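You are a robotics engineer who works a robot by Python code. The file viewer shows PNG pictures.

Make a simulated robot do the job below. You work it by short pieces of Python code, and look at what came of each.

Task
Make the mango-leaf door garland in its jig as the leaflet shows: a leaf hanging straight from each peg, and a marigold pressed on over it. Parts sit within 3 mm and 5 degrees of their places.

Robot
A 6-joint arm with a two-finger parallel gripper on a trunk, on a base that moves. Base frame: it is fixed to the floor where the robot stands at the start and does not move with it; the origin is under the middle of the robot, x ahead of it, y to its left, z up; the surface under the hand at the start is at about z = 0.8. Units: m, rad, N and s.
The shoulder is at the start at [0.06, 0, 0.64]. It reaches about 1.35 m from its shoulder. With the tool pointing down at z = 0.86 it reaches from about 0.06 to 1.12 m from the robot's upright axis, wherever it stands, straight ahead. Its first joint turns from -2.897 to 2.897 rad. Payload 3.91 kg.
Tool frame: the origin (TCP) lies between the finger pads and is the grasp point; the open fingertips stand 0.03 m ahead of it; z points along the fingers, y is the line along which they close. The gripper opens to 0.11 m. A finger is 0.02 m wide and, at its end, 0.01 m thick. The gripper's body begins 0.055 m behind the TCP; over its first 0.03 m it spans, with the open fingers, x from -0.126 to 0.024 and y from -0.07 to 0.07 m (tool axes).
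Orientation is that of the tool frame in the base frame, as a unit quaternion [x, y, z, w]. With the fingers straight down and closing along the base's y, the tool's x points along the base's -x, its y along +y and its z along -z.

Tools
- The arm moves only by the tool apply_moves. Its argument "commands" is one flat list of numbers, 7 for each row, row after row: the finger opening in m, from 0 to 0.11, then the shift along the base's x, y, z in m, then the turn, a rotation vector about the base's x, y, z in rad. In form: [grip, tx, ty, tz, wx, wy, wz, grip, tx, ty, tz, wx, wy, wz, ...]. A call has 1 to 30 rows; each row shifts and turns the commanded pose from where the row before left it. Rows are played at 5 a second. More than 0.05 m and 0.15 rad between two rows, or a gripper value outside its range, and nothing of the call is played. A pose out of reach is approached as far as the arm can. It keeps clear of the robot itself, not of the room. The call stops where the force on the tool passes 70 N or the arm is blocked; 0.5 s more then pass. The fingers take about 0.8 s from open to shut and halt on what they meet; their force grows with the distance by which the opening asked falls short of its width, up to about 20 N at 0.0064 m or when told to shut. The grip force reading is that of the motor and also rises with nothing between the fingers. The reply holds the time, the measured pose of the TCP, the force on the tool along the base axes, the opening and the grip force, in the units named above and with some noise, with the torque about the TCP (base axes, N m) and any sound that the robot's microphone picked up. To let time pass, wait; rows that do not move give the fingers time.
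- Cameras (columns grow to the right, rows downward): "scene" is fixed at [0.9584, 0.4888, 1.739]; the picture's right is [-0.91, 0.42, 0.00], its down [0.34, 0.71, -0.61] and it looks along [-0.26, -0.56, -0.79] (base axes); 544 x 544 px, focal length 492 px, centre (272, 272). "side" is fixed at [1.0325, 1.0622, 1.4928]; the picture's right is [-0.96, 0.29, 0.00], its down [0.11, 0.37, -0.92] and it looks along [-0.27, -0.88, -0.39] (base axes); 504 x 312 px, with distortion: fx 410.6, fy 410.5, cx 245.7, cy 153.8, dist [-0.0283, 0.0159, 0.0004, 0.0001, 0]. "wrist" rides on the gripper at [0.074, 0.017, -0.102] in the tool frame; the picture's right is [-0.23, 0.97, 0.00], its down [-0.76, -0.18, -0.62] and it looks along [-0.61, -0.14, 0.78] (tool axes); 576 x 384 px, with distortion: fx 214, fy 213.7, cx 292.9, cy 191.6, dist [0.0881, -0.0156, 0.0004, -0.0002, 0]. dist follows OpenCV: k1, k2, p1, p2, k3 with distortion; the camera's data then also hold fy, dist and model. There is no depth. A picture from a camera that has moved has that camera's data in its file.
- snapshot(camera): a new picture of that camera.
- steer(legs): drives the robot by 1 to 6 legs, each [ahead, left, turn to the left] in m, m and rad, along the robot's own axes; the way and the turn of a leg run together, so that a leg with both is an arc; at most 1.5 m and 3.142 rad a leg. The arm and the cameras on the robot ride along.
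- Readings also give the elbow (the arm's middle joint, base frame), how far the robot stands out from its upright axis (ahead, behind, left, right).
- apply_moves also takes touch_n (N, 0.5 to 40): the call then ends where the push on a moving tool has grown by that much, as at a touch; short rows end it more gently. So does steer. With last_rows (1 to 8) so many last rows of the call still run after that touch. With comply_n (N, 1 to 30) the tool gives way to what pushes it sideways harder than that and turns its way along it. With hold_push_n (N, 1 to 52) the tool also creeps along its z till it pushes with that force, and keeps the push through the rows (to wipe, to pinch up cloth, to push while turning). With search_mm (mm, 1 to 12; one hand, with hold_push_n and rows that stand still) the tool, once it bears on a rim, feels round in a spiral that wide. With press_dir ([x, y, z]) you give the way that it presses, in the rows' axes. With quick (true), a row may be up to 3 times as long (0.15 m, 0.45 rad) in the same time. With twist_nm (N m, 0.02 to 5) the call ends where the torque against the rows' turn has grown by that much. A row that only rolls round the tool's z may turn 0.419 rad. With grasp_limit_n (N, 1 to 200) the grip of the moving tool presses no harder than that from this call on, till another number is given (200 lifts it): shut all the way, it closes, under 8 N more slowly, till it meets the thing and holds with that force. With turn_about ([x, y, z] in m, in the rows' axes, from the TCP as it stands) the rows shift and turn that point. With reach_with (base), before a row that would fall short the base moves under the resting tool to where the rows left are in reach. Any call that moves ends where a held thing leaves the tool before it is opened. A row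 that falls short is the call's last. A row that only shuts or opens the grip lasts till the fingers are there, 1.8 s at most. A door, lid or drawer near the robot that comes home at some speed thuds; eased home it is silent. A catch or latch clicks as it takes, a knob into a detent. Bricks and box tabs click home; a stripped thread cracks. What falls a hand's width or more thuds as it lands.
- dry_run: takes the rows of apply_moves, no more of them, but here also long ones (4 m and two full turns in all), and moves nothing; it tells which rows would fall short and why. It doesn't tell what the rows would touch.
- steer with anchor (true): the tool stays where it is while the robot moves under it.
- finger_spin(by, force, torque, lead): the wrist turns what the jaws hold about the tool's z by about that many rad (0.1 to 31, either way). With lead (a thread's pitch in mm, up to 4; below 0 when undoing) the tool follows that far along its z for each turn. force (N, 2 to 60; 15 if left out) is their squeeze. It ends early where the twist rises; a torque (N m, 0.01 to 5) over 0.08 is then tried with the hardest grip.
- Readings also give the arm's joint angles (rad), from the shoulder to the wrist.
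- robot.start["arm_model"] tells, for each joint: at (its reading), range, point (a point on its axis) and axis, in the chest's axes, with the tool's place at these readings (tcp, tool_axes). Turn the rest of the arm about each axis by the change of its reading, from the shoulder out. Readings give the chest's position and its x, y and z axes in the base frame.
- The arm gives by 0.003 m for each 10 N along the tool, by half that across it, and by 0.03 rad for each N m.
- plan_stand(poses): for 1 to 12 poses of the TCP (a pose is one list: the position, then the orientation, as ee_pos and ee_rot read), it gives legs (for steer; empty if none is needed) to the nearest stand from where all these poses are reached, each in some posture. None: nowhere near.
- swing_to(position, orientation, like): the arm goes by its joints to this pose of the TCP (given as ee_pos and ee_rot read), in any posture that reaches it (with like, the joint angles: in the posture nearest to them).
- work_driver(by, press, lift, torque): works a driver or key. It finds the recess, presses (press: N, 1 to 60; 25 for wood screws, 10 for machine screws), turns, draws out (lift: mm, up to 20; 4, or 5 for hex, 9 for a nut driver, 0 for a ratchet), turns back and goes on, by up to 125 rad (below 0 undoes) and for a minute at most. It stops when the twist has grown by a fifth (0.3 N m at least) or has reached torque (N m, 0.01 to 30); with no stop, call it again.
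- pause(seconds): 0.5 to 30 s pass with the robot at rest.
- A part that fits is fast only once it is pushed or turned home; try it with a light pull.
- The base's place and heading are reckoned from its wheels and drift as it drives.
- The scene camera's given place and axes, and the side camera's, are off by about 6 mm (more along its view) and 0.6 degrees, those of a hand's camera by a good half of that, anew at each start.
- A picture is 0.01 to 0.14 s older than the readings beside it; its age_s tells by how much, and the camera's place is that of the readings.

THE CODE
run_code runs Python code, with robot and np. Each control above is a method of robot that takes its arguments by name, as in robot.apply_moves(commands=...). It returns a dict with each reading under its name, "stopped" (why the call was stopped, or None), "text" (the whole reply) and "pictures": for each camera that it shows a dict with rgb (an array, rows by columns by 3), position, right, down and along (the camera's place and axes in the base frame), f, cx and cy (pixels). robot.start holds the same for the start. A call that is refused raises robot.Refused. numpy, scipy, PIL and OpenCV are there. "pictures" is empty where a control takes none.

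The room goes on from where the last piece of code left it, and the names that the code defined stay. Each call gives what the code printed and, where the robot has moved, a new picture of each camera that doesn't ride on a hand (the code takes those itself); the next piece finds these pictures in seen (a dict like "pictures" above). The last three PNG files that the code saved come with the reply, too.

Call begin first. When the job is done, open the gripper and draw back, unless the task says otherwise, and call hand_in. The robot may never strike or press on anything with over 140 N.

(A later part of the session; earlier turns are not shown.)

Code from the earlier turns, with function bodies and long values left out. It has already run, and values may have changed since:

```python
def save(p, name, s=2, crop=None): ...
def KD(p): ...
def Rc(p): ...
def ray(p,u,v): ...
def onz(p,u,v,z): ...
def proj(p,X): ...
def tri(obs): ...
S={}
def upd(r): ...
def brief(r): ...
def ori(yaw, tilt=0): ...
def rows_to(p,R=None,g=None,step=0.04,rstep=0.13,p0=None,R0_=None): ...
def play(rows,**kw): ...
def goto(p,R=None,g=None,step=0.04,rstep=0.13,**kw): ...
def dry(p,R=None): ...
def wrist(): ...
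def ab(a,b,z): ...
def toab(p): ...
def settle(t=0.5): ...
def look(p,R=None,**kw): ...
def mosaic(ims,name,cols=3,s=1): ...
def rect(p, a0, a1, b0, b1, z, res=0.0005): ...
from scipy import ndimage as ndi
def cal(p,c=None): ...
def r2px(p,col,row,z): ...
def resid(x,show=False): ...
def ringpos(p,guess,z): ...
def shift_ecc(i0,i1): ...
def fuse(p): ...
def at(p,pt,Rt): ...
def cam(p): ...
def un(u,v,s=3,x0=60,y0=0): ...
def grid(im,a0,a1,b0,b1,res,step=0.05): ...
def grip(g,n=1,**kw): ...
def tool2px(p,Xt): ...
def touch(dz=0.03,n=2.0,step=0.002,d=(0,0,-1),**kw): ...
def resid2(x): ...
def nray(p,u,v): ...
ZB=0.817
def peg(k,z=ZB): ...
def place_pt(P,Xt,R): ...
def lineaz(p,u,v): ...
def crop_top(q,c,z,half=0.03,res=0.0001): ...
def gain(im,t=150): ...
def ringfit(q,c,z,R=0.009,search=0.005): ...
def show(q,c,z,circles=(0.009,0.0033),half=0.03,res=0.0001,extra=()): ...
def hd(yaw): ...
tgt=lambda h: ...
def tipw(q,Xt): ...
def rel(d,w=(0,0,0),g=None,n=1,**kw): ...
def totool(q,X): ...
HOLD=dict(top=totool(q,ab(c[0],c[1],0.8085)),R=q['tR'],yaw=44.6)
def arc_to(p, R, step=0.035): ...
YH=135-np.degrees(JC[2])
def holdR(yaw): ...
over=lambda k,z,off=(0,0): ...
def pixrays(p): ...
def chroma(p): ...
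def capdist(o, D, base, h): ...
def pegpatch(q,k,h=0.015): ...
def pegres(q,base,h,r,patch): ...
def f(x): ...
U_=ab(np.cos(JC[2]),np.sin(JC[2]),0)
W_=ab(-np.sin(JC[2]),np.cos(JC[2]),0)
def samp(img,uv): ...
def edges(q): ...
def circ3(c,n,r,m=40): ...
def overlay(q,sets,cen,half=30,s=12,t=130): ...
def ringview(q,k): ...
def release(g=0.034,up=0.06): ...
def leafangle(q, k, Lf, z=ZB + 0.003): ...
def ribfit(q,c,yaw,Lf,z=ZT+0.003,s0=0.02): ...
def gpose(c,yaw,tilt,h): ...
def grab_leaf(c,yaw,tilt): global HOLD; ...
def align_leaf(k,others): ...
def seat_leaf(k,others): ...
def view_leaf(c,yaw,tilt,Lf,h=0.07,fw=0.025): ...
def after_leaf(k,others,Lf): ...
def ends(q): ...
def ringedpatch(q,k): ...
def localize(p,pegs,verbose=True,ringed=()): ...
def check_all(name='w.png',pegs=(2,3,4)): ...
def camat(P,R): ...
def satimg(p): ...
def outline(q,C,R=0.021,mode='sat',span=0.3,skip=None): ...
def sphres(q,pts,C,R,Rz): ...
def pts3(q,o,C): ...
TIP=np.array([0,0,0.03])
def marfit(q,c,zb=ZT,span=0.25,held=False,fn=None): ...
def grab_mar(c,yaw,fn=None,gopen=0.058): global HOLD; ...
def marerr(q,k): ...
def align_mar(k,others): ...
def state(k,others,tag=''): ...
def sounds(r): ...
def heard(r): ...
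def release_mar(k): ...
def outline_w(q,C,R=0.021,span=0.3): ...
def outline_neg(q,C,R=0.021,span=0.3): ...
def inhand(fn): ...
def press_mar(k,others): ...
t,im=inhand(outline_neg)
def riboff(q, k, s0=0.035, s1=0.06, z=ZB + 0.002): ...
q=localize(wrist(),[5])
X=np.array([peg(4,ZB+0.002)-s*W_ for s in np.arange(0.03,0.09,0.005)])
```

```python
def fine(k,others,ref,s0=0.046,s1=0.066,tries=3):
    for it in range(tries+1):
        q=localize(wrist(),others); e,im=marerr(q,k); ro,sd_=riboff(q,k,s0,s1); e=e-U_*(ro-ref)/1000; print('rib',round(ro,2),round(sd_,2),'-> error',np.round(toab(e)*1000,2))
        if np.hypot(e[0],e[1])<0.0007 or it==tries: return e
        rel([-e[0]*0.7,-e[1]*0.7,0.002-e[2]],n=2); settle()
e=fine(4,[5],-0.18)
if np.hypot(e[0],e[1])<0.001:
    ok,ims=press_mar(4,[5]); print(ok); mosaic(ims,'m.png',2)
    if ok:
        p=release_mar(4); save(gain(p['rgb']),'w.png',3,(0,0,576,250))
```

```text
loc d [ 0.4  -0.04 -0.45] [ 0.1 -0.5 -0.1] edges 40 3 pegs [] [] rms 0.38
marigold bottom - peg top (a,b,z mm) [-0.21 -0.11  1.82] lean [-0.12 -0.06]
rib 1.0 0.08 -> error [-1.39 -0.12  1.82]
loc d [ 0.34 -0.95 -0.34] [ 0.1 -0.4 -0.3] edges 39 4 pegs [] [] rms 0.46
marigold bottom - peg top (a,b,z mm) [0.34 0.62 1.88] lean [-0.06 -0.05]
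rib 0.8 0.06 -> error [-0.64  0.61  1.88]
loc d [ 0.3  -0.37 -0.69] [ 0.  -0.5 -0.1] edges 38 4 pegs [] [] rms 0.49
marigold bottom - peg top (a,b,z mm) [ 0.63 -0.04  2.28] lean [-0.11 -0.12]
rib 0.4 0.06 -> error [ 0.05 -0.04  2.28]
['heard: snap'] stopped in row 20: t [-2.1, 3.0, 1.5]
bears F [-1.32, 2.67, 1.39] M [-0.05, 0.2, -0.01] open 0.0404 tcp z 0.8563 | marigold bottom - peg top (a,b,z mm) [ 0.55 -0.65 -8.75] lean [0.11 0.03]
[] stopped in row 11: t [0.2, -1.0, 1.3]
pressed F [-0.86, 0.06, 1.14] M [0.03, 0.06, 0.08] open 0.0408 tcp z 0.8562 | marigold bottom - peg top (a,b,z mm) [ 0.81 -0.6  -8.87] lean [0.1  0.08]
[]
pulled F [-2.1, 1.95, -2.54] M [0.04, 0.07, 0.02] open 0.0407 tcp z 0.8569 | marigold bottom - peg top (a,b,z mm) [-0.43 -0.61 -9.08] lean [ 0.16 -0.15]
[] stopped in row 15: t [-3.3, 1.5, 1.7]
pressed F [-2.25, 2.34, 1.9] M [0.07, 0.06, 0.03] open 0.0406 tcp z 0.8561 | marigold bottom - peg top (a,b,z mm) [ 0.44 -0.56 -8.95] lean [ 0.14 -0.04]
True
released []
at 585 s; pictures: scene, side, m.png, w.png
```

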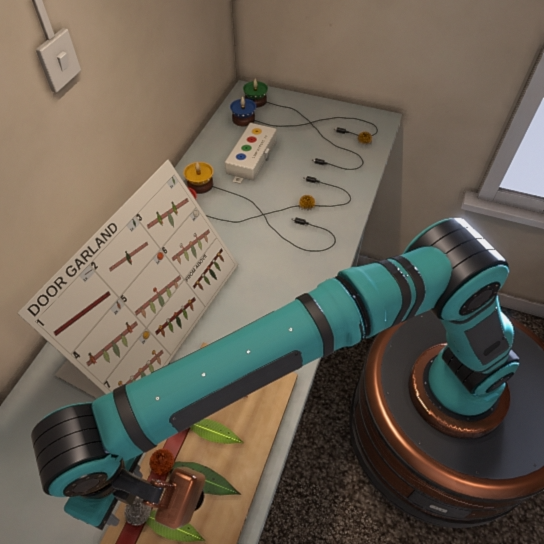

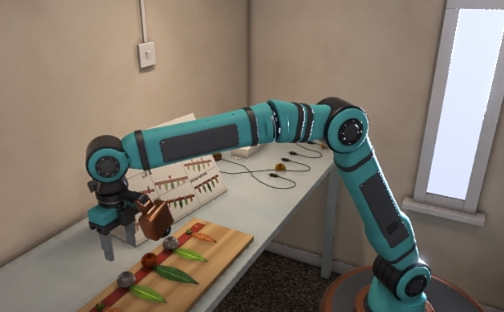

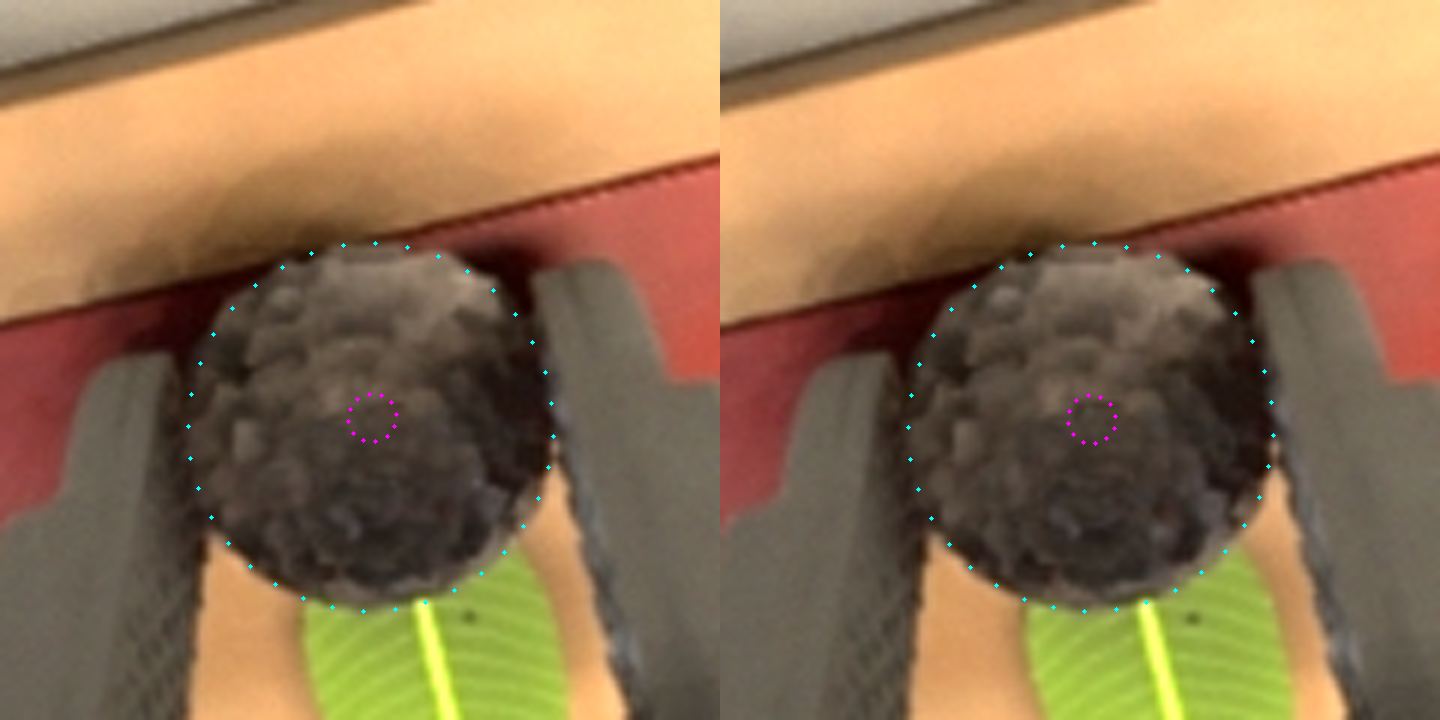

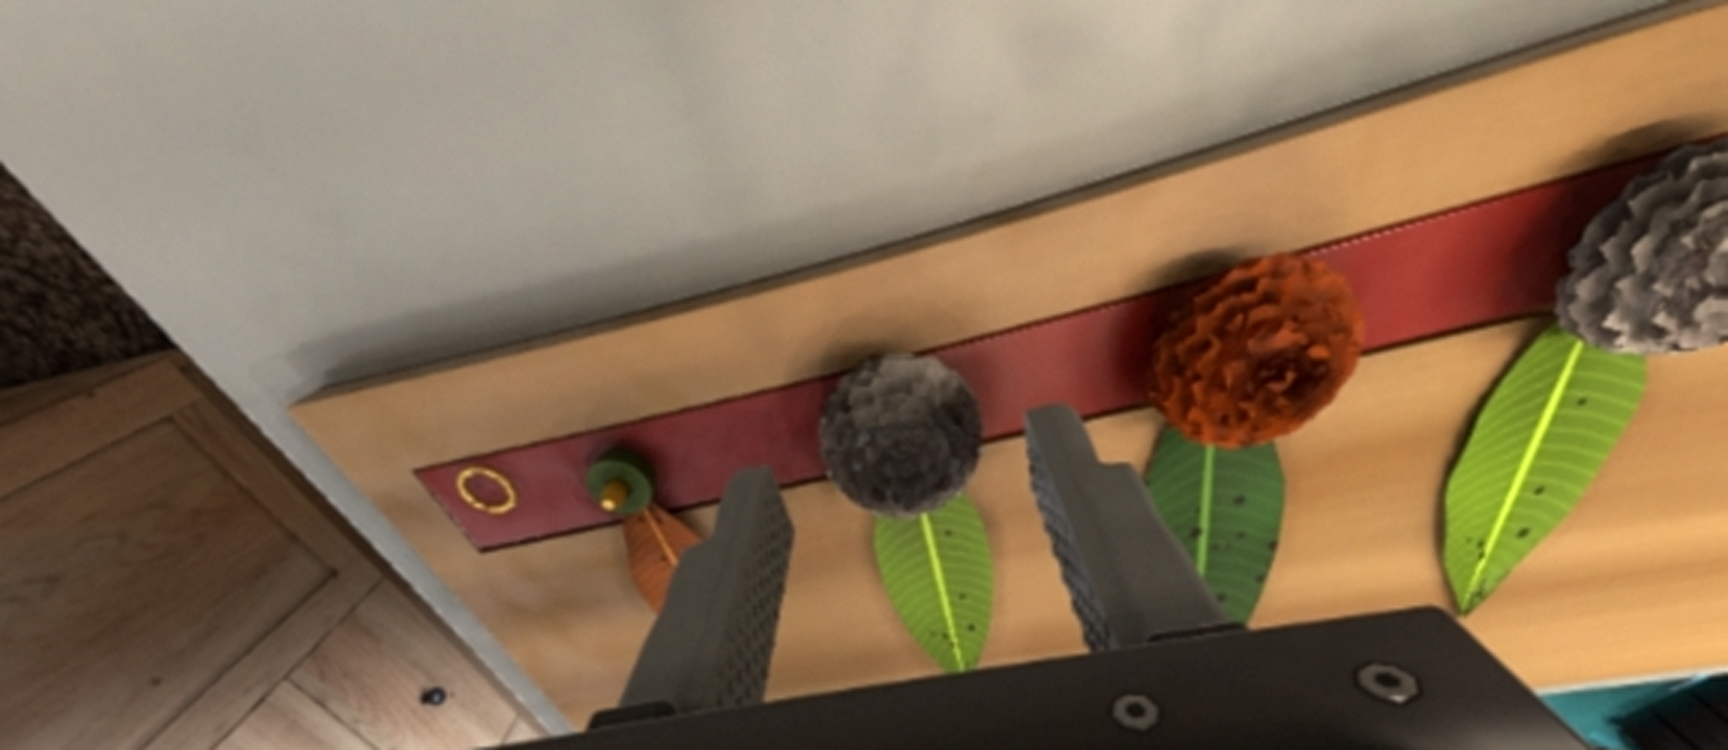

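```python
grip(0.07); REF={}
Rv=ori(YH)
for k in (5,1):
    goto(place_pt(peg(k,0.93),TIP,Rv),Rv,step=0.035)
    q=localize(look(place_pt(peg(k,0.875),TIP,Rv),Rv,step=0.02),[k]); REF[k]=riboff(q,k,0.046,0.066); print(k,REF[k])
    rel([0,0,0.06],n=2)
goto(ab(0.58,0.52,1.02),ori(70,0)); goto(ab(0.30,0.52,1.02),ori(0,0)); goto(ab(0.11,0.55,0.98),ori(-55,0))
c=np.array([0.107,0.559]); Rv=ori(-55)
p=look(place_pt(ab(c[0],c[1],0.87),TIP,Rv),Rv,step=0.025); q=cam(p); c,im=marfit(q,c)
save(gain(p['rgb']),'w.png',3,(0,0,576,250)); save(im,'m.png',1)
```

```text
loc d [-0.14 -0.59  0.22] [ 0.3  0.  -0.5] edges 32 5 pegs [] [5] rms 0.3
5 (np.float64(0.5999999999999478), np.float64(1.273273140294689))
loc d [ 0.1  -1.3  -1.02] [-0.   0.1 -1.6] edges 40 5 pegs [] [1] rms 0.42
1 (np.float64(0.19999999999995022), np.float64(0.7965059753118461))
marigold [107.41 556.98  20.84] rms 0.43 72
at 605 s; pictures: scene, side, w.png, m.png
```

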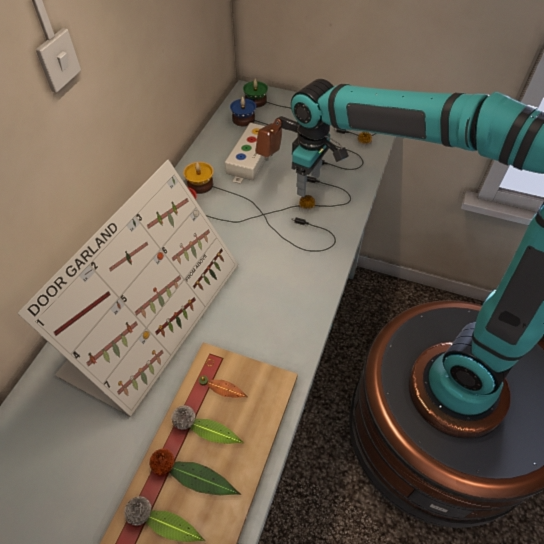

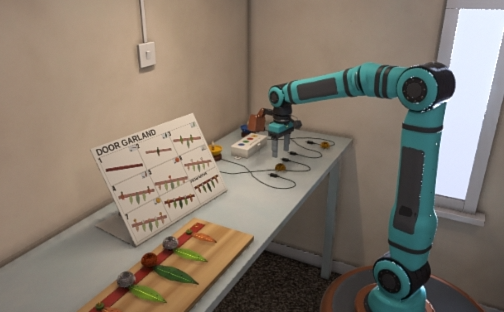

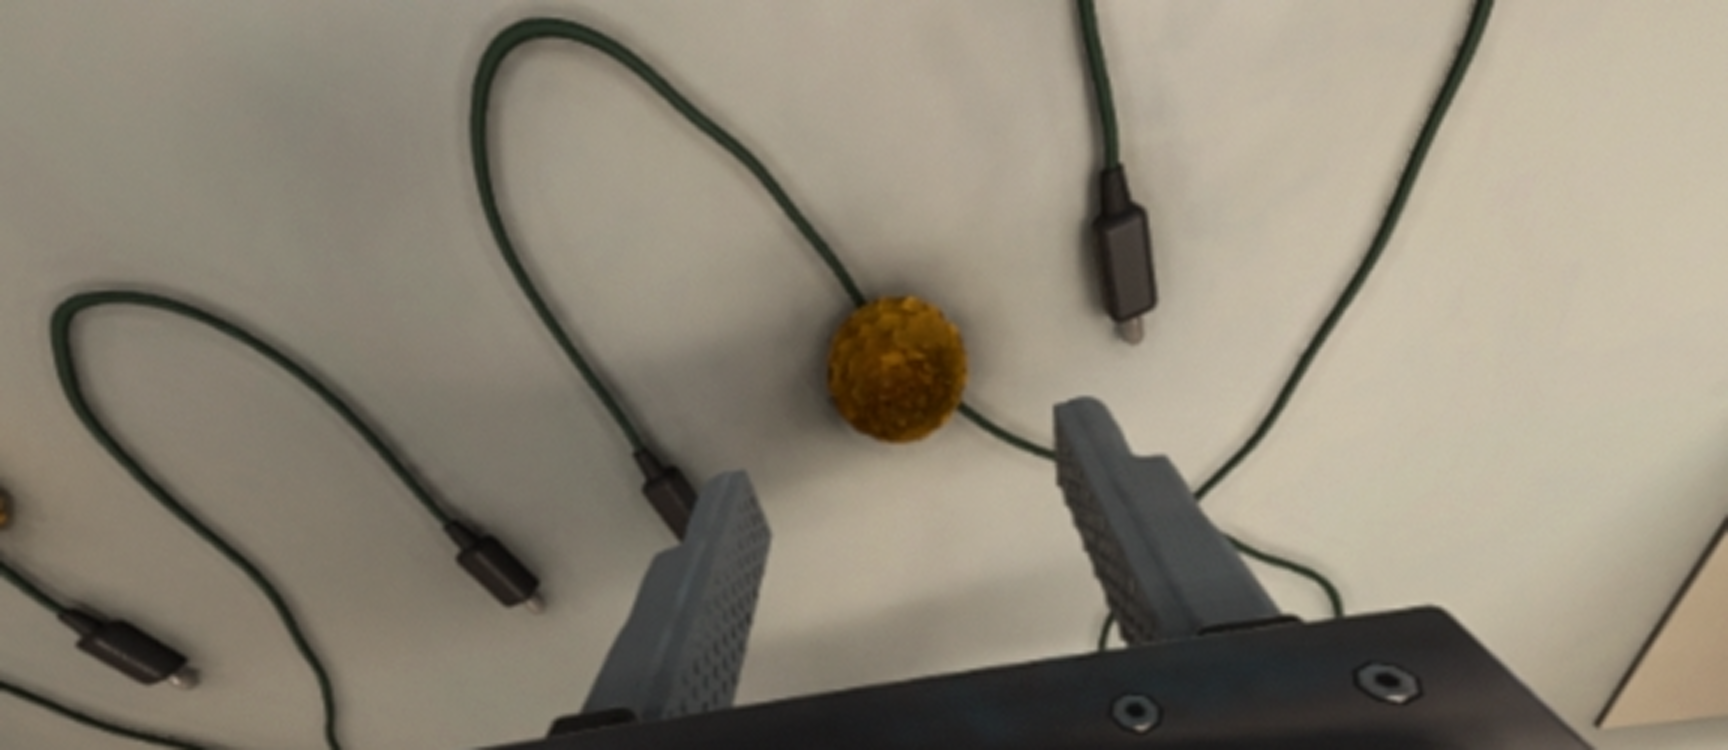

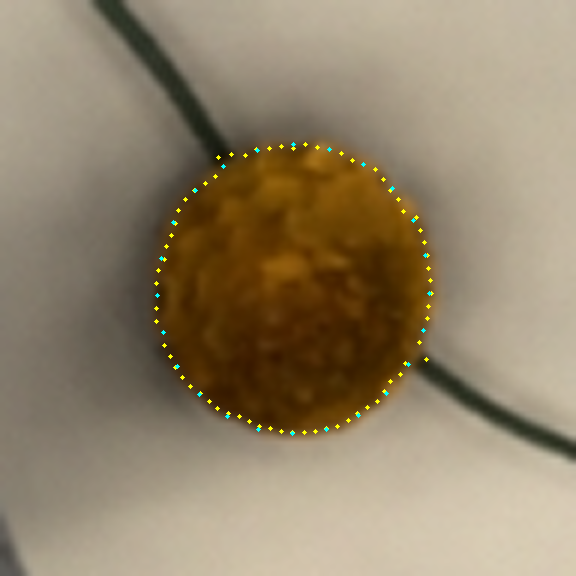

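```python
goto(place_pt(ab(c[0],c[1],0.87),TIP,ori(-30)),ori(-30))
ims=grab_mar(c,-30); mosaic(ims,'w.png',3)
assert 0.038<S['r']['opening']<0.043
HOLD['bot'][1]=0
goto(ab(0.12,0.55,1.0),None,step=0.03)
goto(ab(0.33,0.52,1.02),holdR(30),step=0.035); goto(ab(0.60,0.52,1.02),holdR(95),step=0.035); goto(ab(0.95,0.57,0.98),holdR(YH),step=0.035)
def align_mar2(k,ref):
    Rp=holdR(YH)
    goto(place_pt(peg(k,ZB+0.017+0.055),HOLD['bot'],Rp),Rp,step=0.03); settle()
    q=localize(wrist(),[k]); e,im0=marerr(q,k); e=e+0.0004*W_
    rel([-e[0],-e[1],0.004-e[2]],n=6); settle()
    for it in range(5):
        q=localize(wrist(),[]); e,im1=marerr(q,k); ro,sd_=riboff(q,k,0.046,0.066); e=e-U_*(ro-ref)/1000+0.0004*W_; print('rib',round(ro,2),round(sd_,2),'-> error',np.round(toab(e)*1000,2))
        if np.hypot(e[0],e[1])<0.0006 or it==4: break
        rel([-e[0]*0.7,-e[1]*0.7,max(0.002-e[2],-0.001)],n=2); settle()
    return e,[im0,im1]
e,ims=align_mar2(5,REF[5][0]-0.2); mosaic(ims,'m.png',2)
```

```text
marigold [106.65 558.71  21.01] rms 0.36 72
marigold [107.32 558.29  20.83] rms 0.35 30
corr [-0.5408  0.0916  0.    ]
stopped in row 11: t tip z 0.800304729811024
pos [0.4705, -0.3194, 0.8312] rot [0.259, 0.966, 0.001, 0.002] F [0.0, 0.2, 0.0] open 0.0406 gf 20.0 stop None
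[-0.14, -0.27, -0.15]
marigold [107.57 559.62  21.05] rms 0.33 30
bottom centre in tool [-0.9839 -0.0025 31.3024]
pos [0.4708, -0.3179, 0.8613] rot [0.259, 0.966, 0.001, 0.002] F [-0.5, 0.0, 0.2] open 0.0406 gf 20.2 stop None
marigold [108.63 558.96  20.84] rms 0.31 31
lifted [-1.1322 -0.0948 31.3025]
loc d [-0.33 -0.56 -0.09] [ 0.1  0.1 -0.4] edges 31 5 pegs [] [5] rms 0.23
marigold bottom - peg top (a,b,z mm) [-0.12  0.06 53.8 ] lean [-0.23  0.08]
loc d [-0.74 -0.8  -0.48] [ 0.  -0.   0.3] edges 26 5 pegs [] [] rms 0.39
marigold bottom - peg top (a,b,z mm) [ 0.2  -0.55  4.65] lean [-0.2   0.07]
rib 0.7 1.23 -> error [-0.1  -0.16  4.65]
at 632 s; pictures: scene, side, w.png, m.png
```

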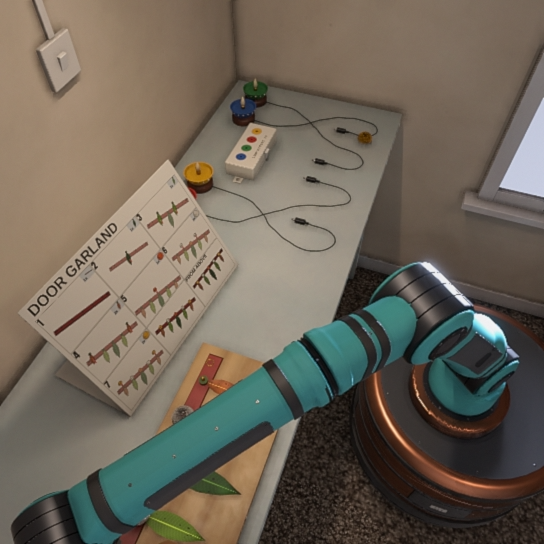

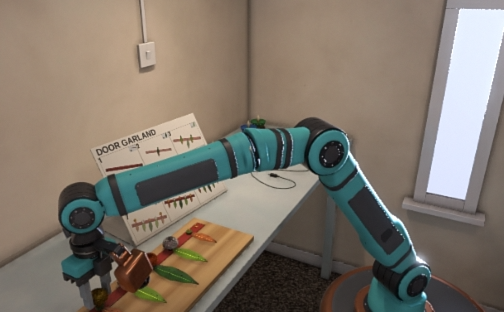

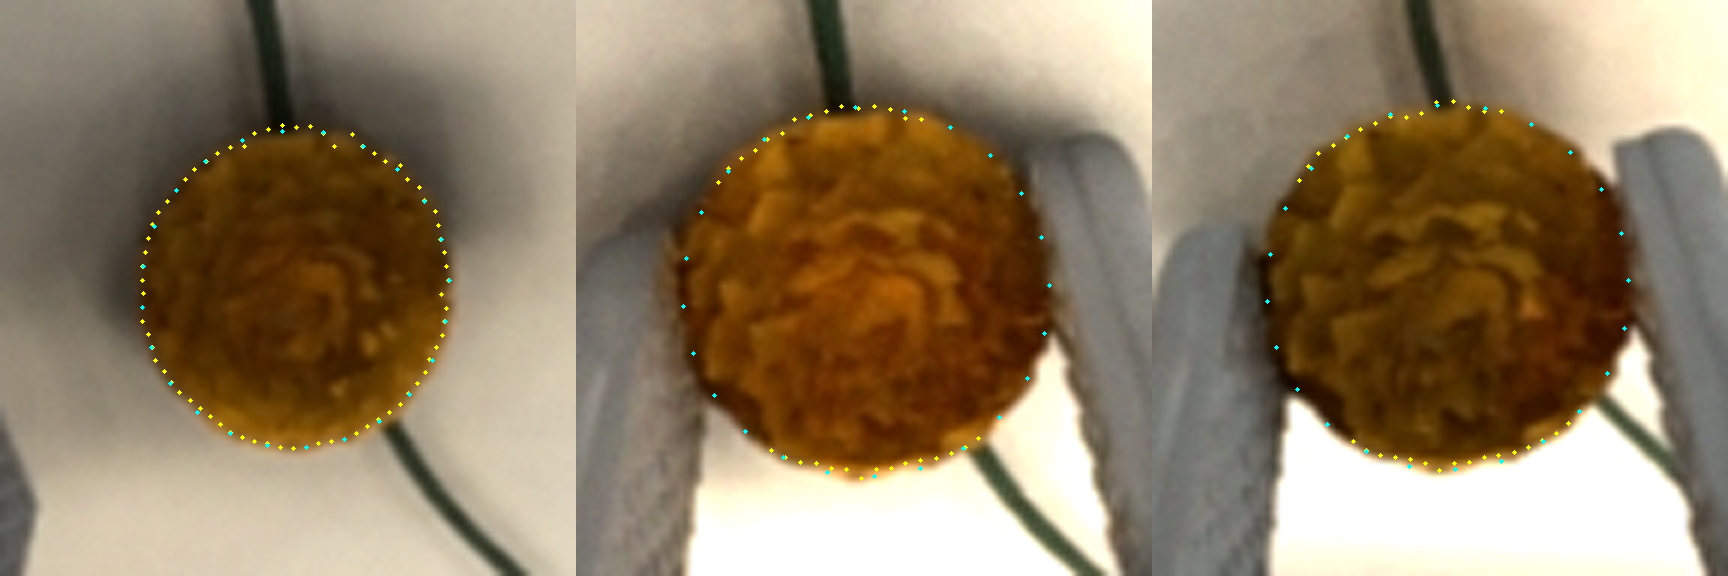

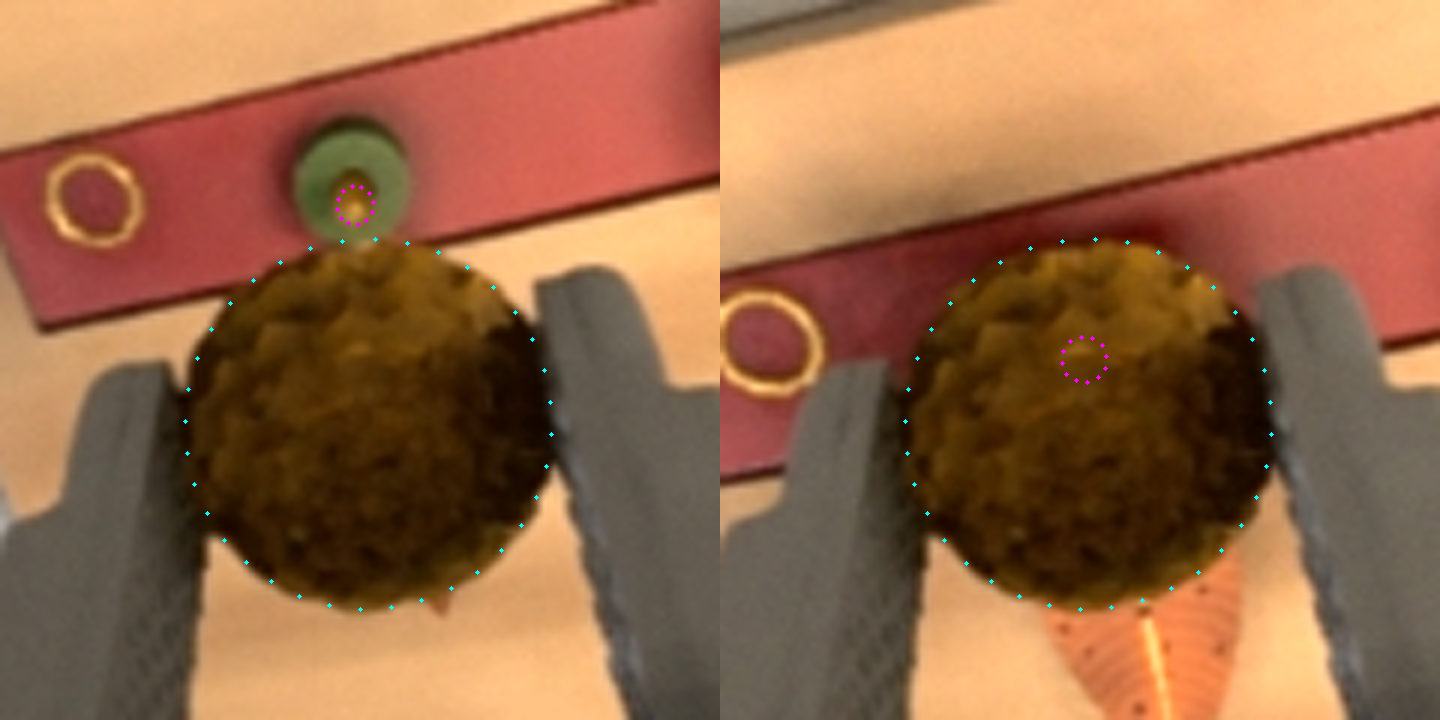

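```python
rel([0,0,-0.0025],n=3)
ok,ims=press_mar(5,[]); print(ok); mosaic(ims,'m.png',2)
if ok:
    p=release_mar(5); save(gain(p['rgb']),'w.png',3,(0,0,576,250))
```

```text
['heard: snap'] stopped in row 20: t [0.3, -0.6, 1.2]
bears F [0.37, -0.95, 1.0] M [0.14, -0.14, -0.01] open 0.0406 tcp z 0.8569 | marigold bottom - peg top (a,b,z mm) [-0.2  -1.07 -8.97] lean [-0.61  0.03]
[] stopped in row 12: t [-0.5, 1.1, 1.7]
pressed F [-0.26, 0.86, 1.73] M [0.11, -0.05, -0.04] open 0.0406 tcp z 0.856 | marigold bottom - peg top (a,b,z mm) [ 0.18 -1.02 -9.83] lean [-0.38  0.07]
[]
pulled F [-0.05, -0.42, -1.32] M [0.18, -0.13, -0.06] open 0.0406 tcp z 0.8579 | marigold bottom - peg top (a,b,z mm) [-0.57 -1.18 -8.32] lean [-0.2  -0.04]
[] stopped in row 15: t [1.9, -0.3, 1.5]
pressed F [0.0, -1.18, 1.45] M [0.06, -0.08, -0.02] open 0.0406 tcp z 0.8561 | marigold bottom - peg top (a,b,z mm) [ 0.05 -1.08 -9.4 ] lean [ 0.02 -0.02]
True
released []
at 652 s; pictures: scene, side, m.png, w.png
```

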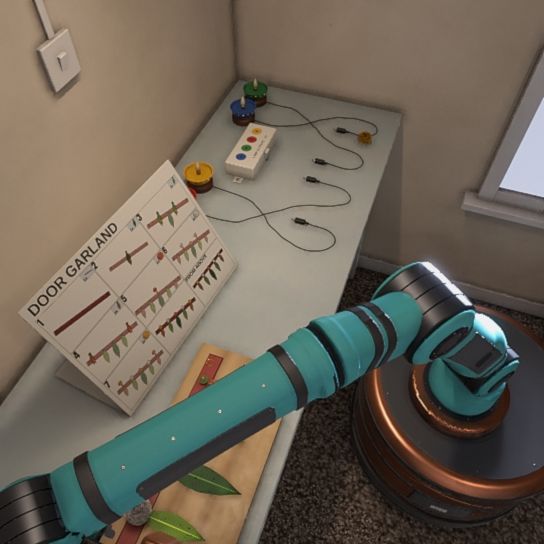

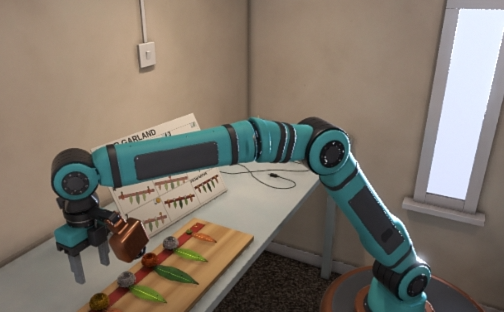

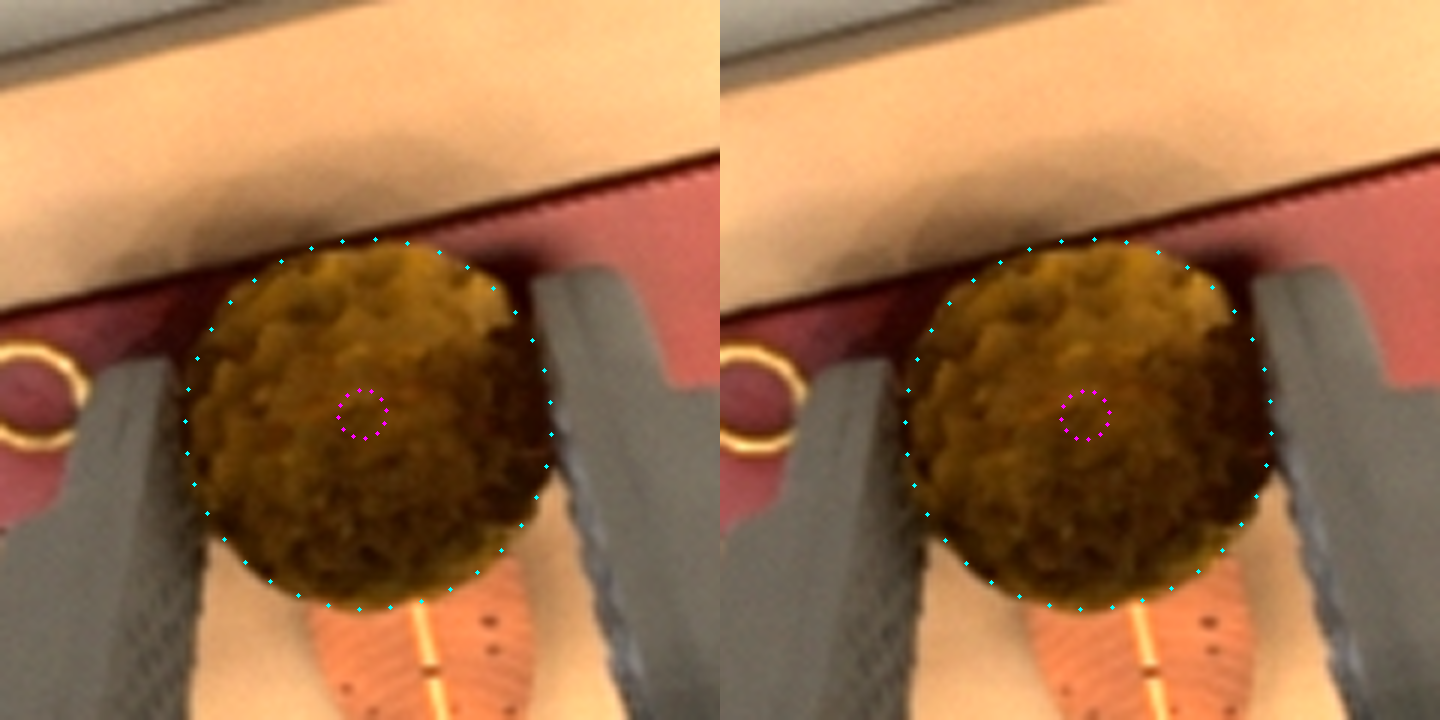

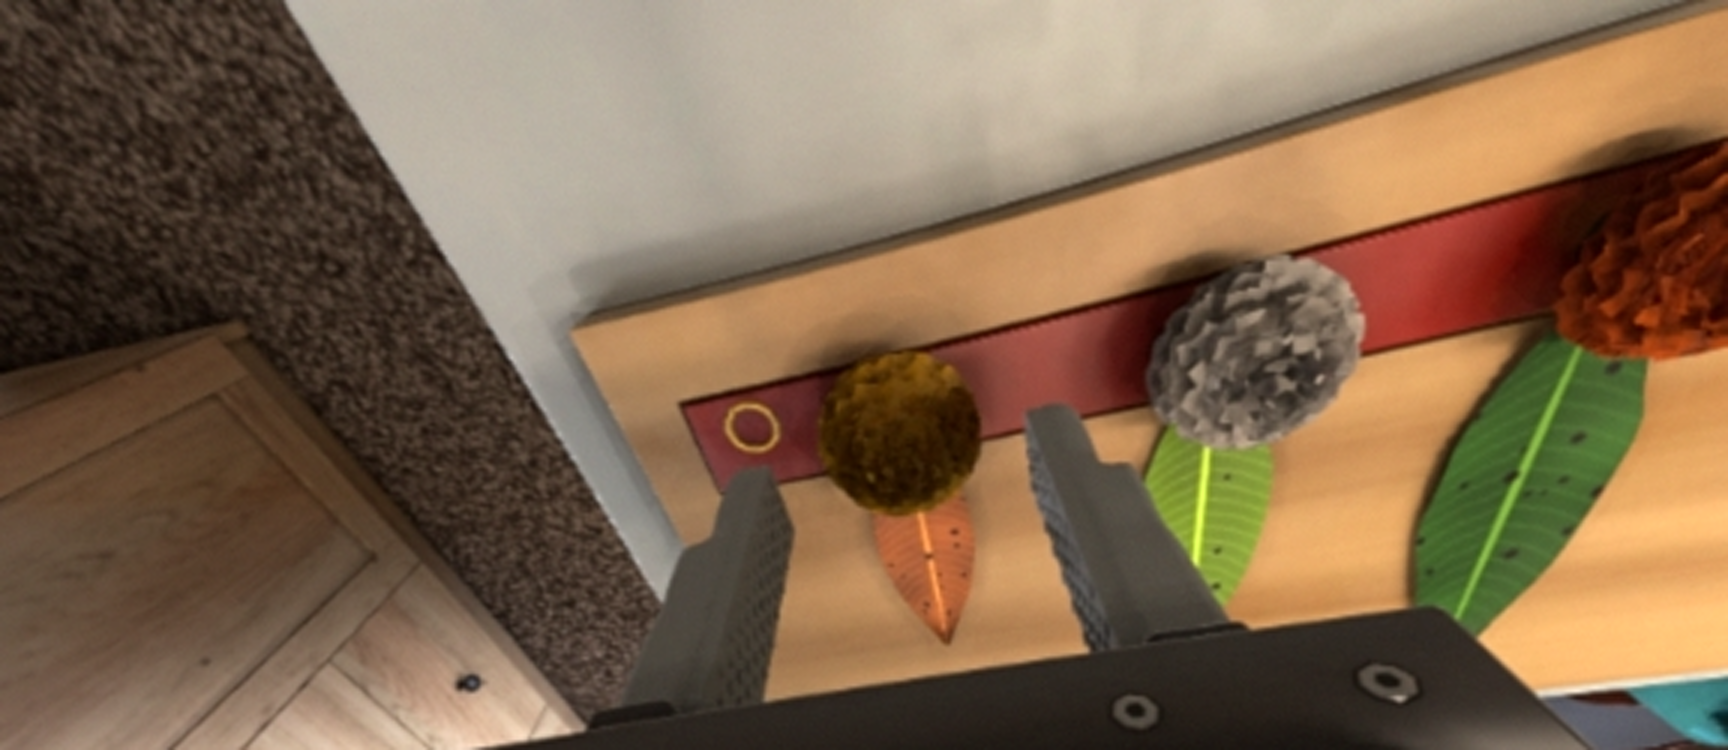

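```python
grip(0.07)
goto(ab(0.90,0.55,1.02),ori(120,0)); goto(ab(0.55,0.52,1.02),ori(70,0)); goto(ab(0.20,0.52,1.02),ori(10,0)); goto(ab(-0.18,0.48,1.0),ori(-25,0))
c=np.array([-0.209,0.478]); Rv=ori(-25)
p=look(place_pt(ab(c[0],c[1],0.87),TIP,Rv),Rv,step=0.025); q=cam(p); c,im=marfit(q,c)
save(gain(p['rgb']),'w.png',3,(0,0,576,250)); save(im,'m.png',1)
```

```text
marigold [-207.88  478.35   21.02] rms 0.48 72
at 664 s; pictures: scene, side, w.png, m.png
```

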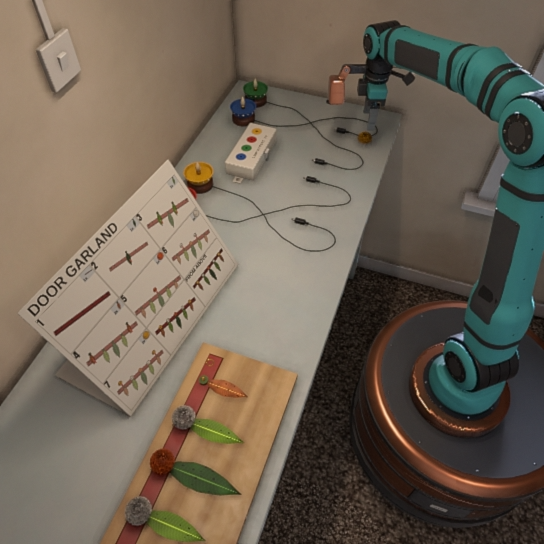

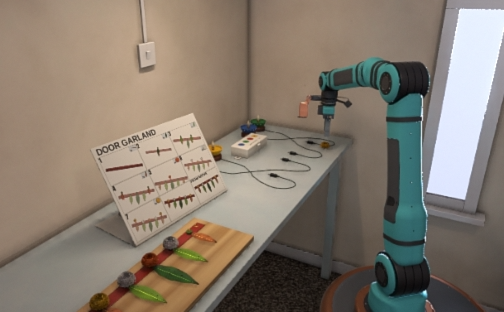

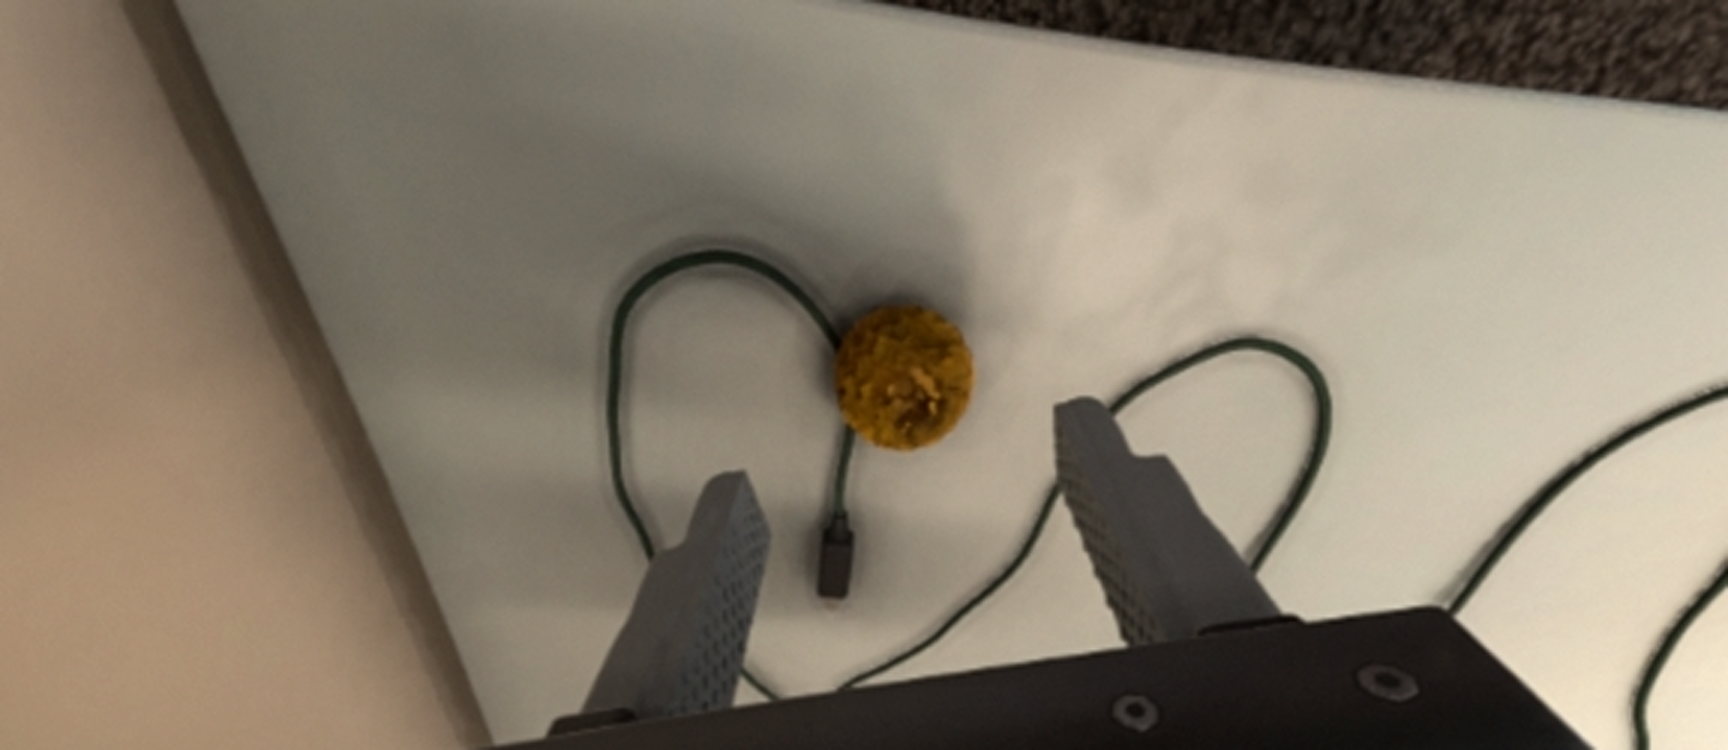

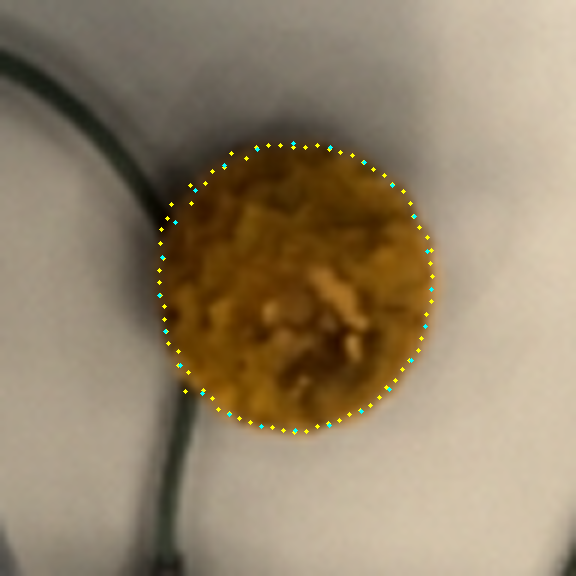

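```python
print(dry(place_pt(ab(c[0],c[1],0.87),TIP,ori(58)),ori(58)))
r=goto(place_pt(ab(c[0],c[1],0.87),TIP,ori(58)),ori(58)); print(r['joint angles'])
ims=grab_mar(c,58); mosaic(ims,'w.png',3)
```

```text
every row is in reach
[1.662, 0.157, 0.0, 1.702, 0.0, 1.279, -2.67]
marigold [-208.16  477.61   21.14] rms 0.44 72
marigold [-208.99  476.81   21.07] rms 0.52 31
corr [-0.0033  0.4629  0.    ]
stopped in row 11: t tip z 0.7999329118040458
pos [0.1905, -0.4857, 0.8315] rot [-0.486, 0.874, 0.002, -0.001] F [-0.7, 0.2, 0.0] open 0.0406 gf 20.0 stop None
[-0.26, -0.16, 0.14]
marigold [-207.46  477.6    21.31] rms 0.41 29
bottom centre in tool [-1.0807 -0.2944 31.3003]
pos [0.1908, -0.4851, 0.8609] rot [-0.486, 0.874, 0.002, -0.001] F [-0.2, -1.2, -0.4] open 0.0406 gf 20.2 stop None
marigold [-205.78  477.49   20.64] rms 0.42 31
lifted [-1.8873 -0.1755 31.3005]
at 678 s; pictures: scene, side, w.png
```

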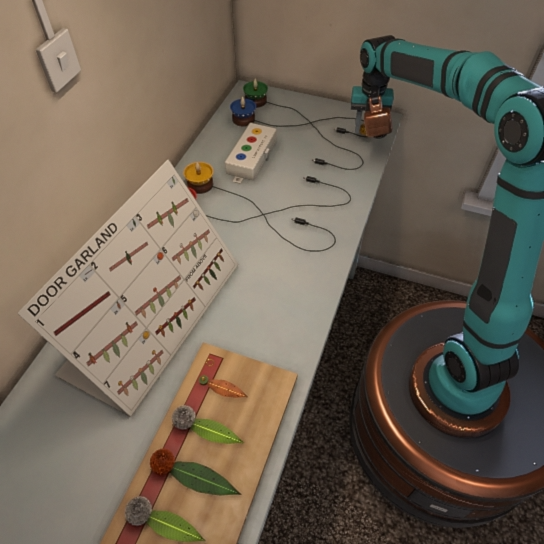

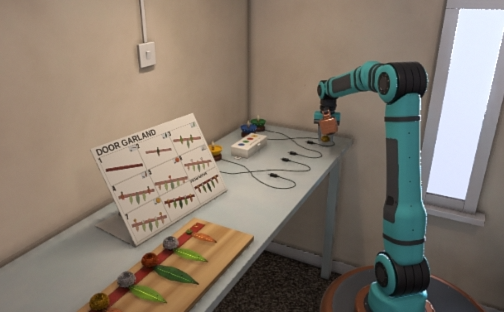

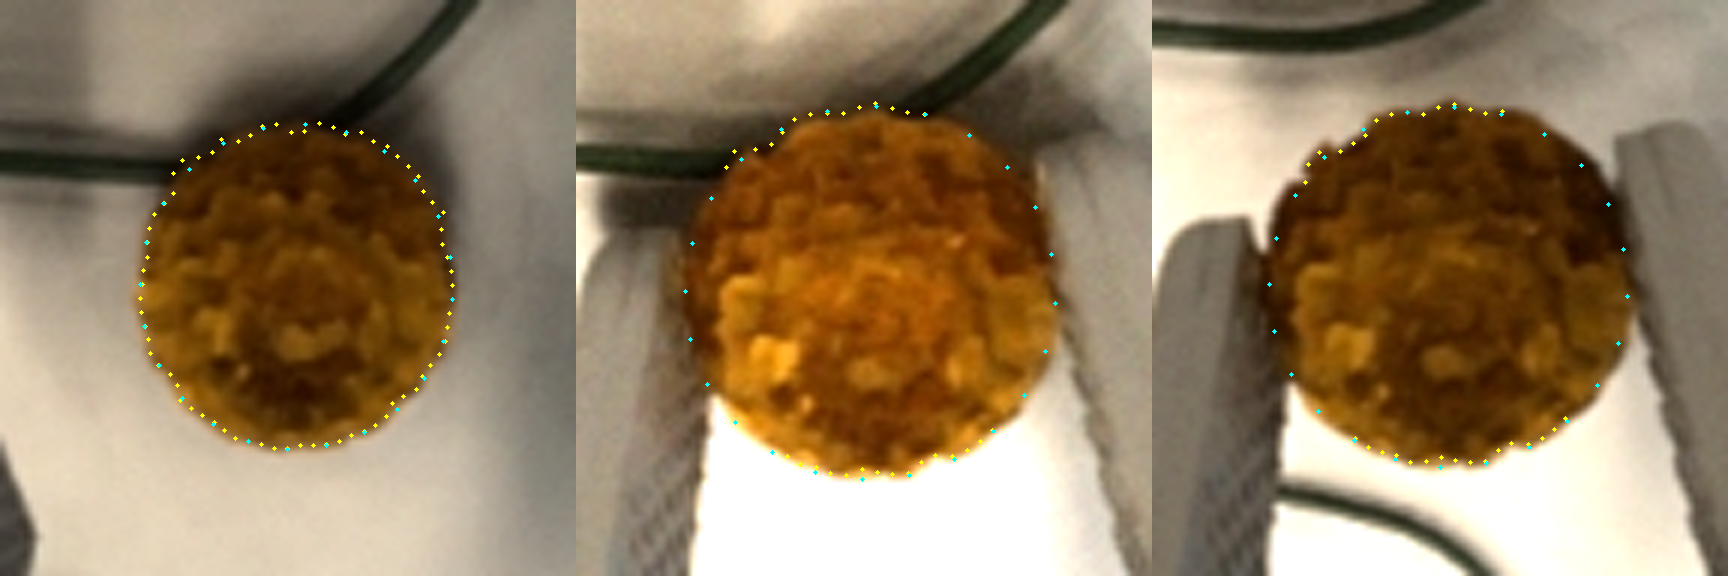

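```python
HOLD['bot'][0]=-0.0016; HOLD['bot'][1]=0
goto(ab(-0.17,0.49,1.0),None,step=0.03)
goto(ab(0.20,0.52,1.02),holdR(70),step=0.035); goto(ab(0.45,0.52,1.02),holdR(100),step=0.035); goto(ab(0.66,0.57,0.98),holdR(YH),step=0.035)
e,ims=align_mar2(1,REF[1][0]-0.1); mosaic(ims,'m.png',2)
```

```text
loc d [ 0.57 -1.13 -0.87] [ 0.4  0.1 -0.8] edges 43 5 pegs [] [1] rms 0.3
marigold bottom - peg top (a,b,z mm) [ 1.2  -2.33 54.28] lean [-0.5   0.11]
loc d [ 0.87 -1.41 -0.09] [-0.   0.2 -0.6] edges 31 5 pegs [] [] rms 0.47
marigold bottom - peg top (a,b,z mm) [-0.01  0.17  4.72] lean [-0.49  0.12]
rib 1.1 1.25 -> error [-1.02  0.56  4.72]
loc d [ 0.57 -1.57  0.1 ] [ 0.   0.2 -0.4] edges 28 5 pegs [] [] rms 0.47
marigold bottom - peg top (a,b,z mm) [ 1.32 -0.49  3.76] lean [-0.48  0.12]
rib 1.0 0.87 -> error [ 0.42 -0.09  3.76]
at 692 s; pictures: scene, side, m.png
```

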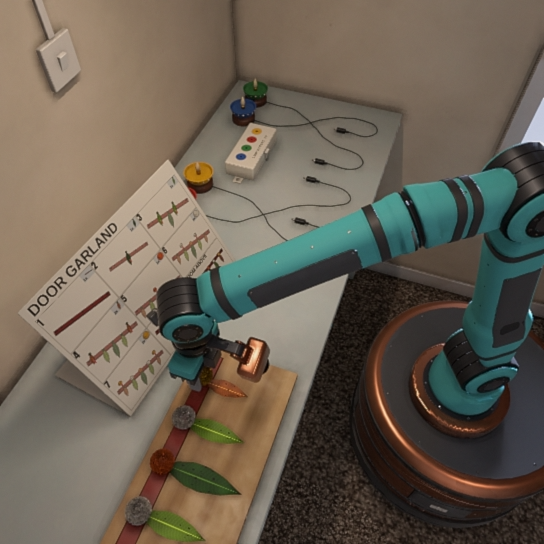

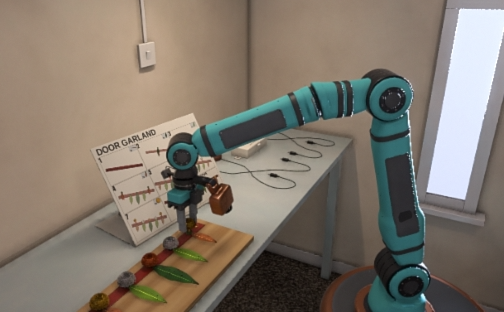

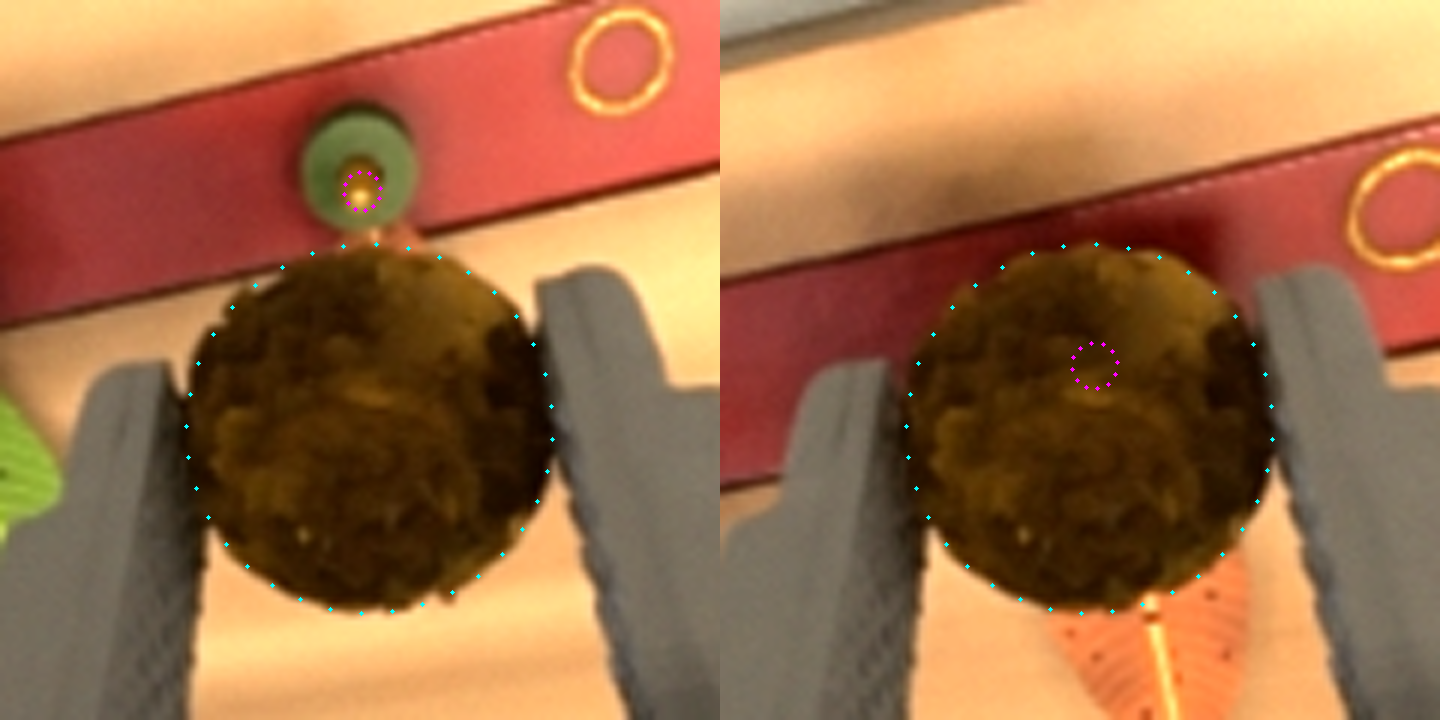

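```python
rel(ab(-0.0004,0,-0.002),n=3)
ok,ims=press_mar(1,[]); print(ok); mosaic(ims,'m.png',2)
if ok:
    p=release_mar(1); save(gain(p['rgb']),'w.png',3,(0,0,576,250))
```

```text
['heard: snap'] stopped in row 20: t [0.5, 0.7, 1.6]
bears F [0.03, 1.68, 1.69] M [-0.08, 0.08, 0.02] open 0.0406 tcp z 0.8564 | marigold bottom - peg top (a,b,z mm) [ 0.91 -0.69 -9.03] lean [-0.36  0.08]
[] stopped in row 11: t [0.2, 0.3, 0.5]
pressed F [0.25, 0.69, 1.5] M [-0.05, 0.02, 0.0] open 0.0406 tcp z 0.8565 | marigold bottom - peg top (a,b,z mm) [ 0.88 -0.67 -9.15] lean [-0.45  0.15]
[]
pulled F [-0.38, 0.1, -1.05] M [-0.1, 0.09, -0.01] open 0.0406 tcp z 0.8575 | marigold bottom - peg top (a,b,z mm) [ 0.87 -0.69 -8.22] lean [-0.21  0.09]
[] stopped in row 14: t [0.2, 0.5, 0.2]
pressed F [0.51, 0.16, 1.19] M [-0.04, 0.0, -0.04] open 0.0406 tcp z 0.8564 | marigold bottom - peg top (a,b,z mm) [ 0.53 -0.78 -9.34] lean [-0.42  0.1 ]
True
released []
at 710 s; pictures: scene, side, m.png, w.png
```

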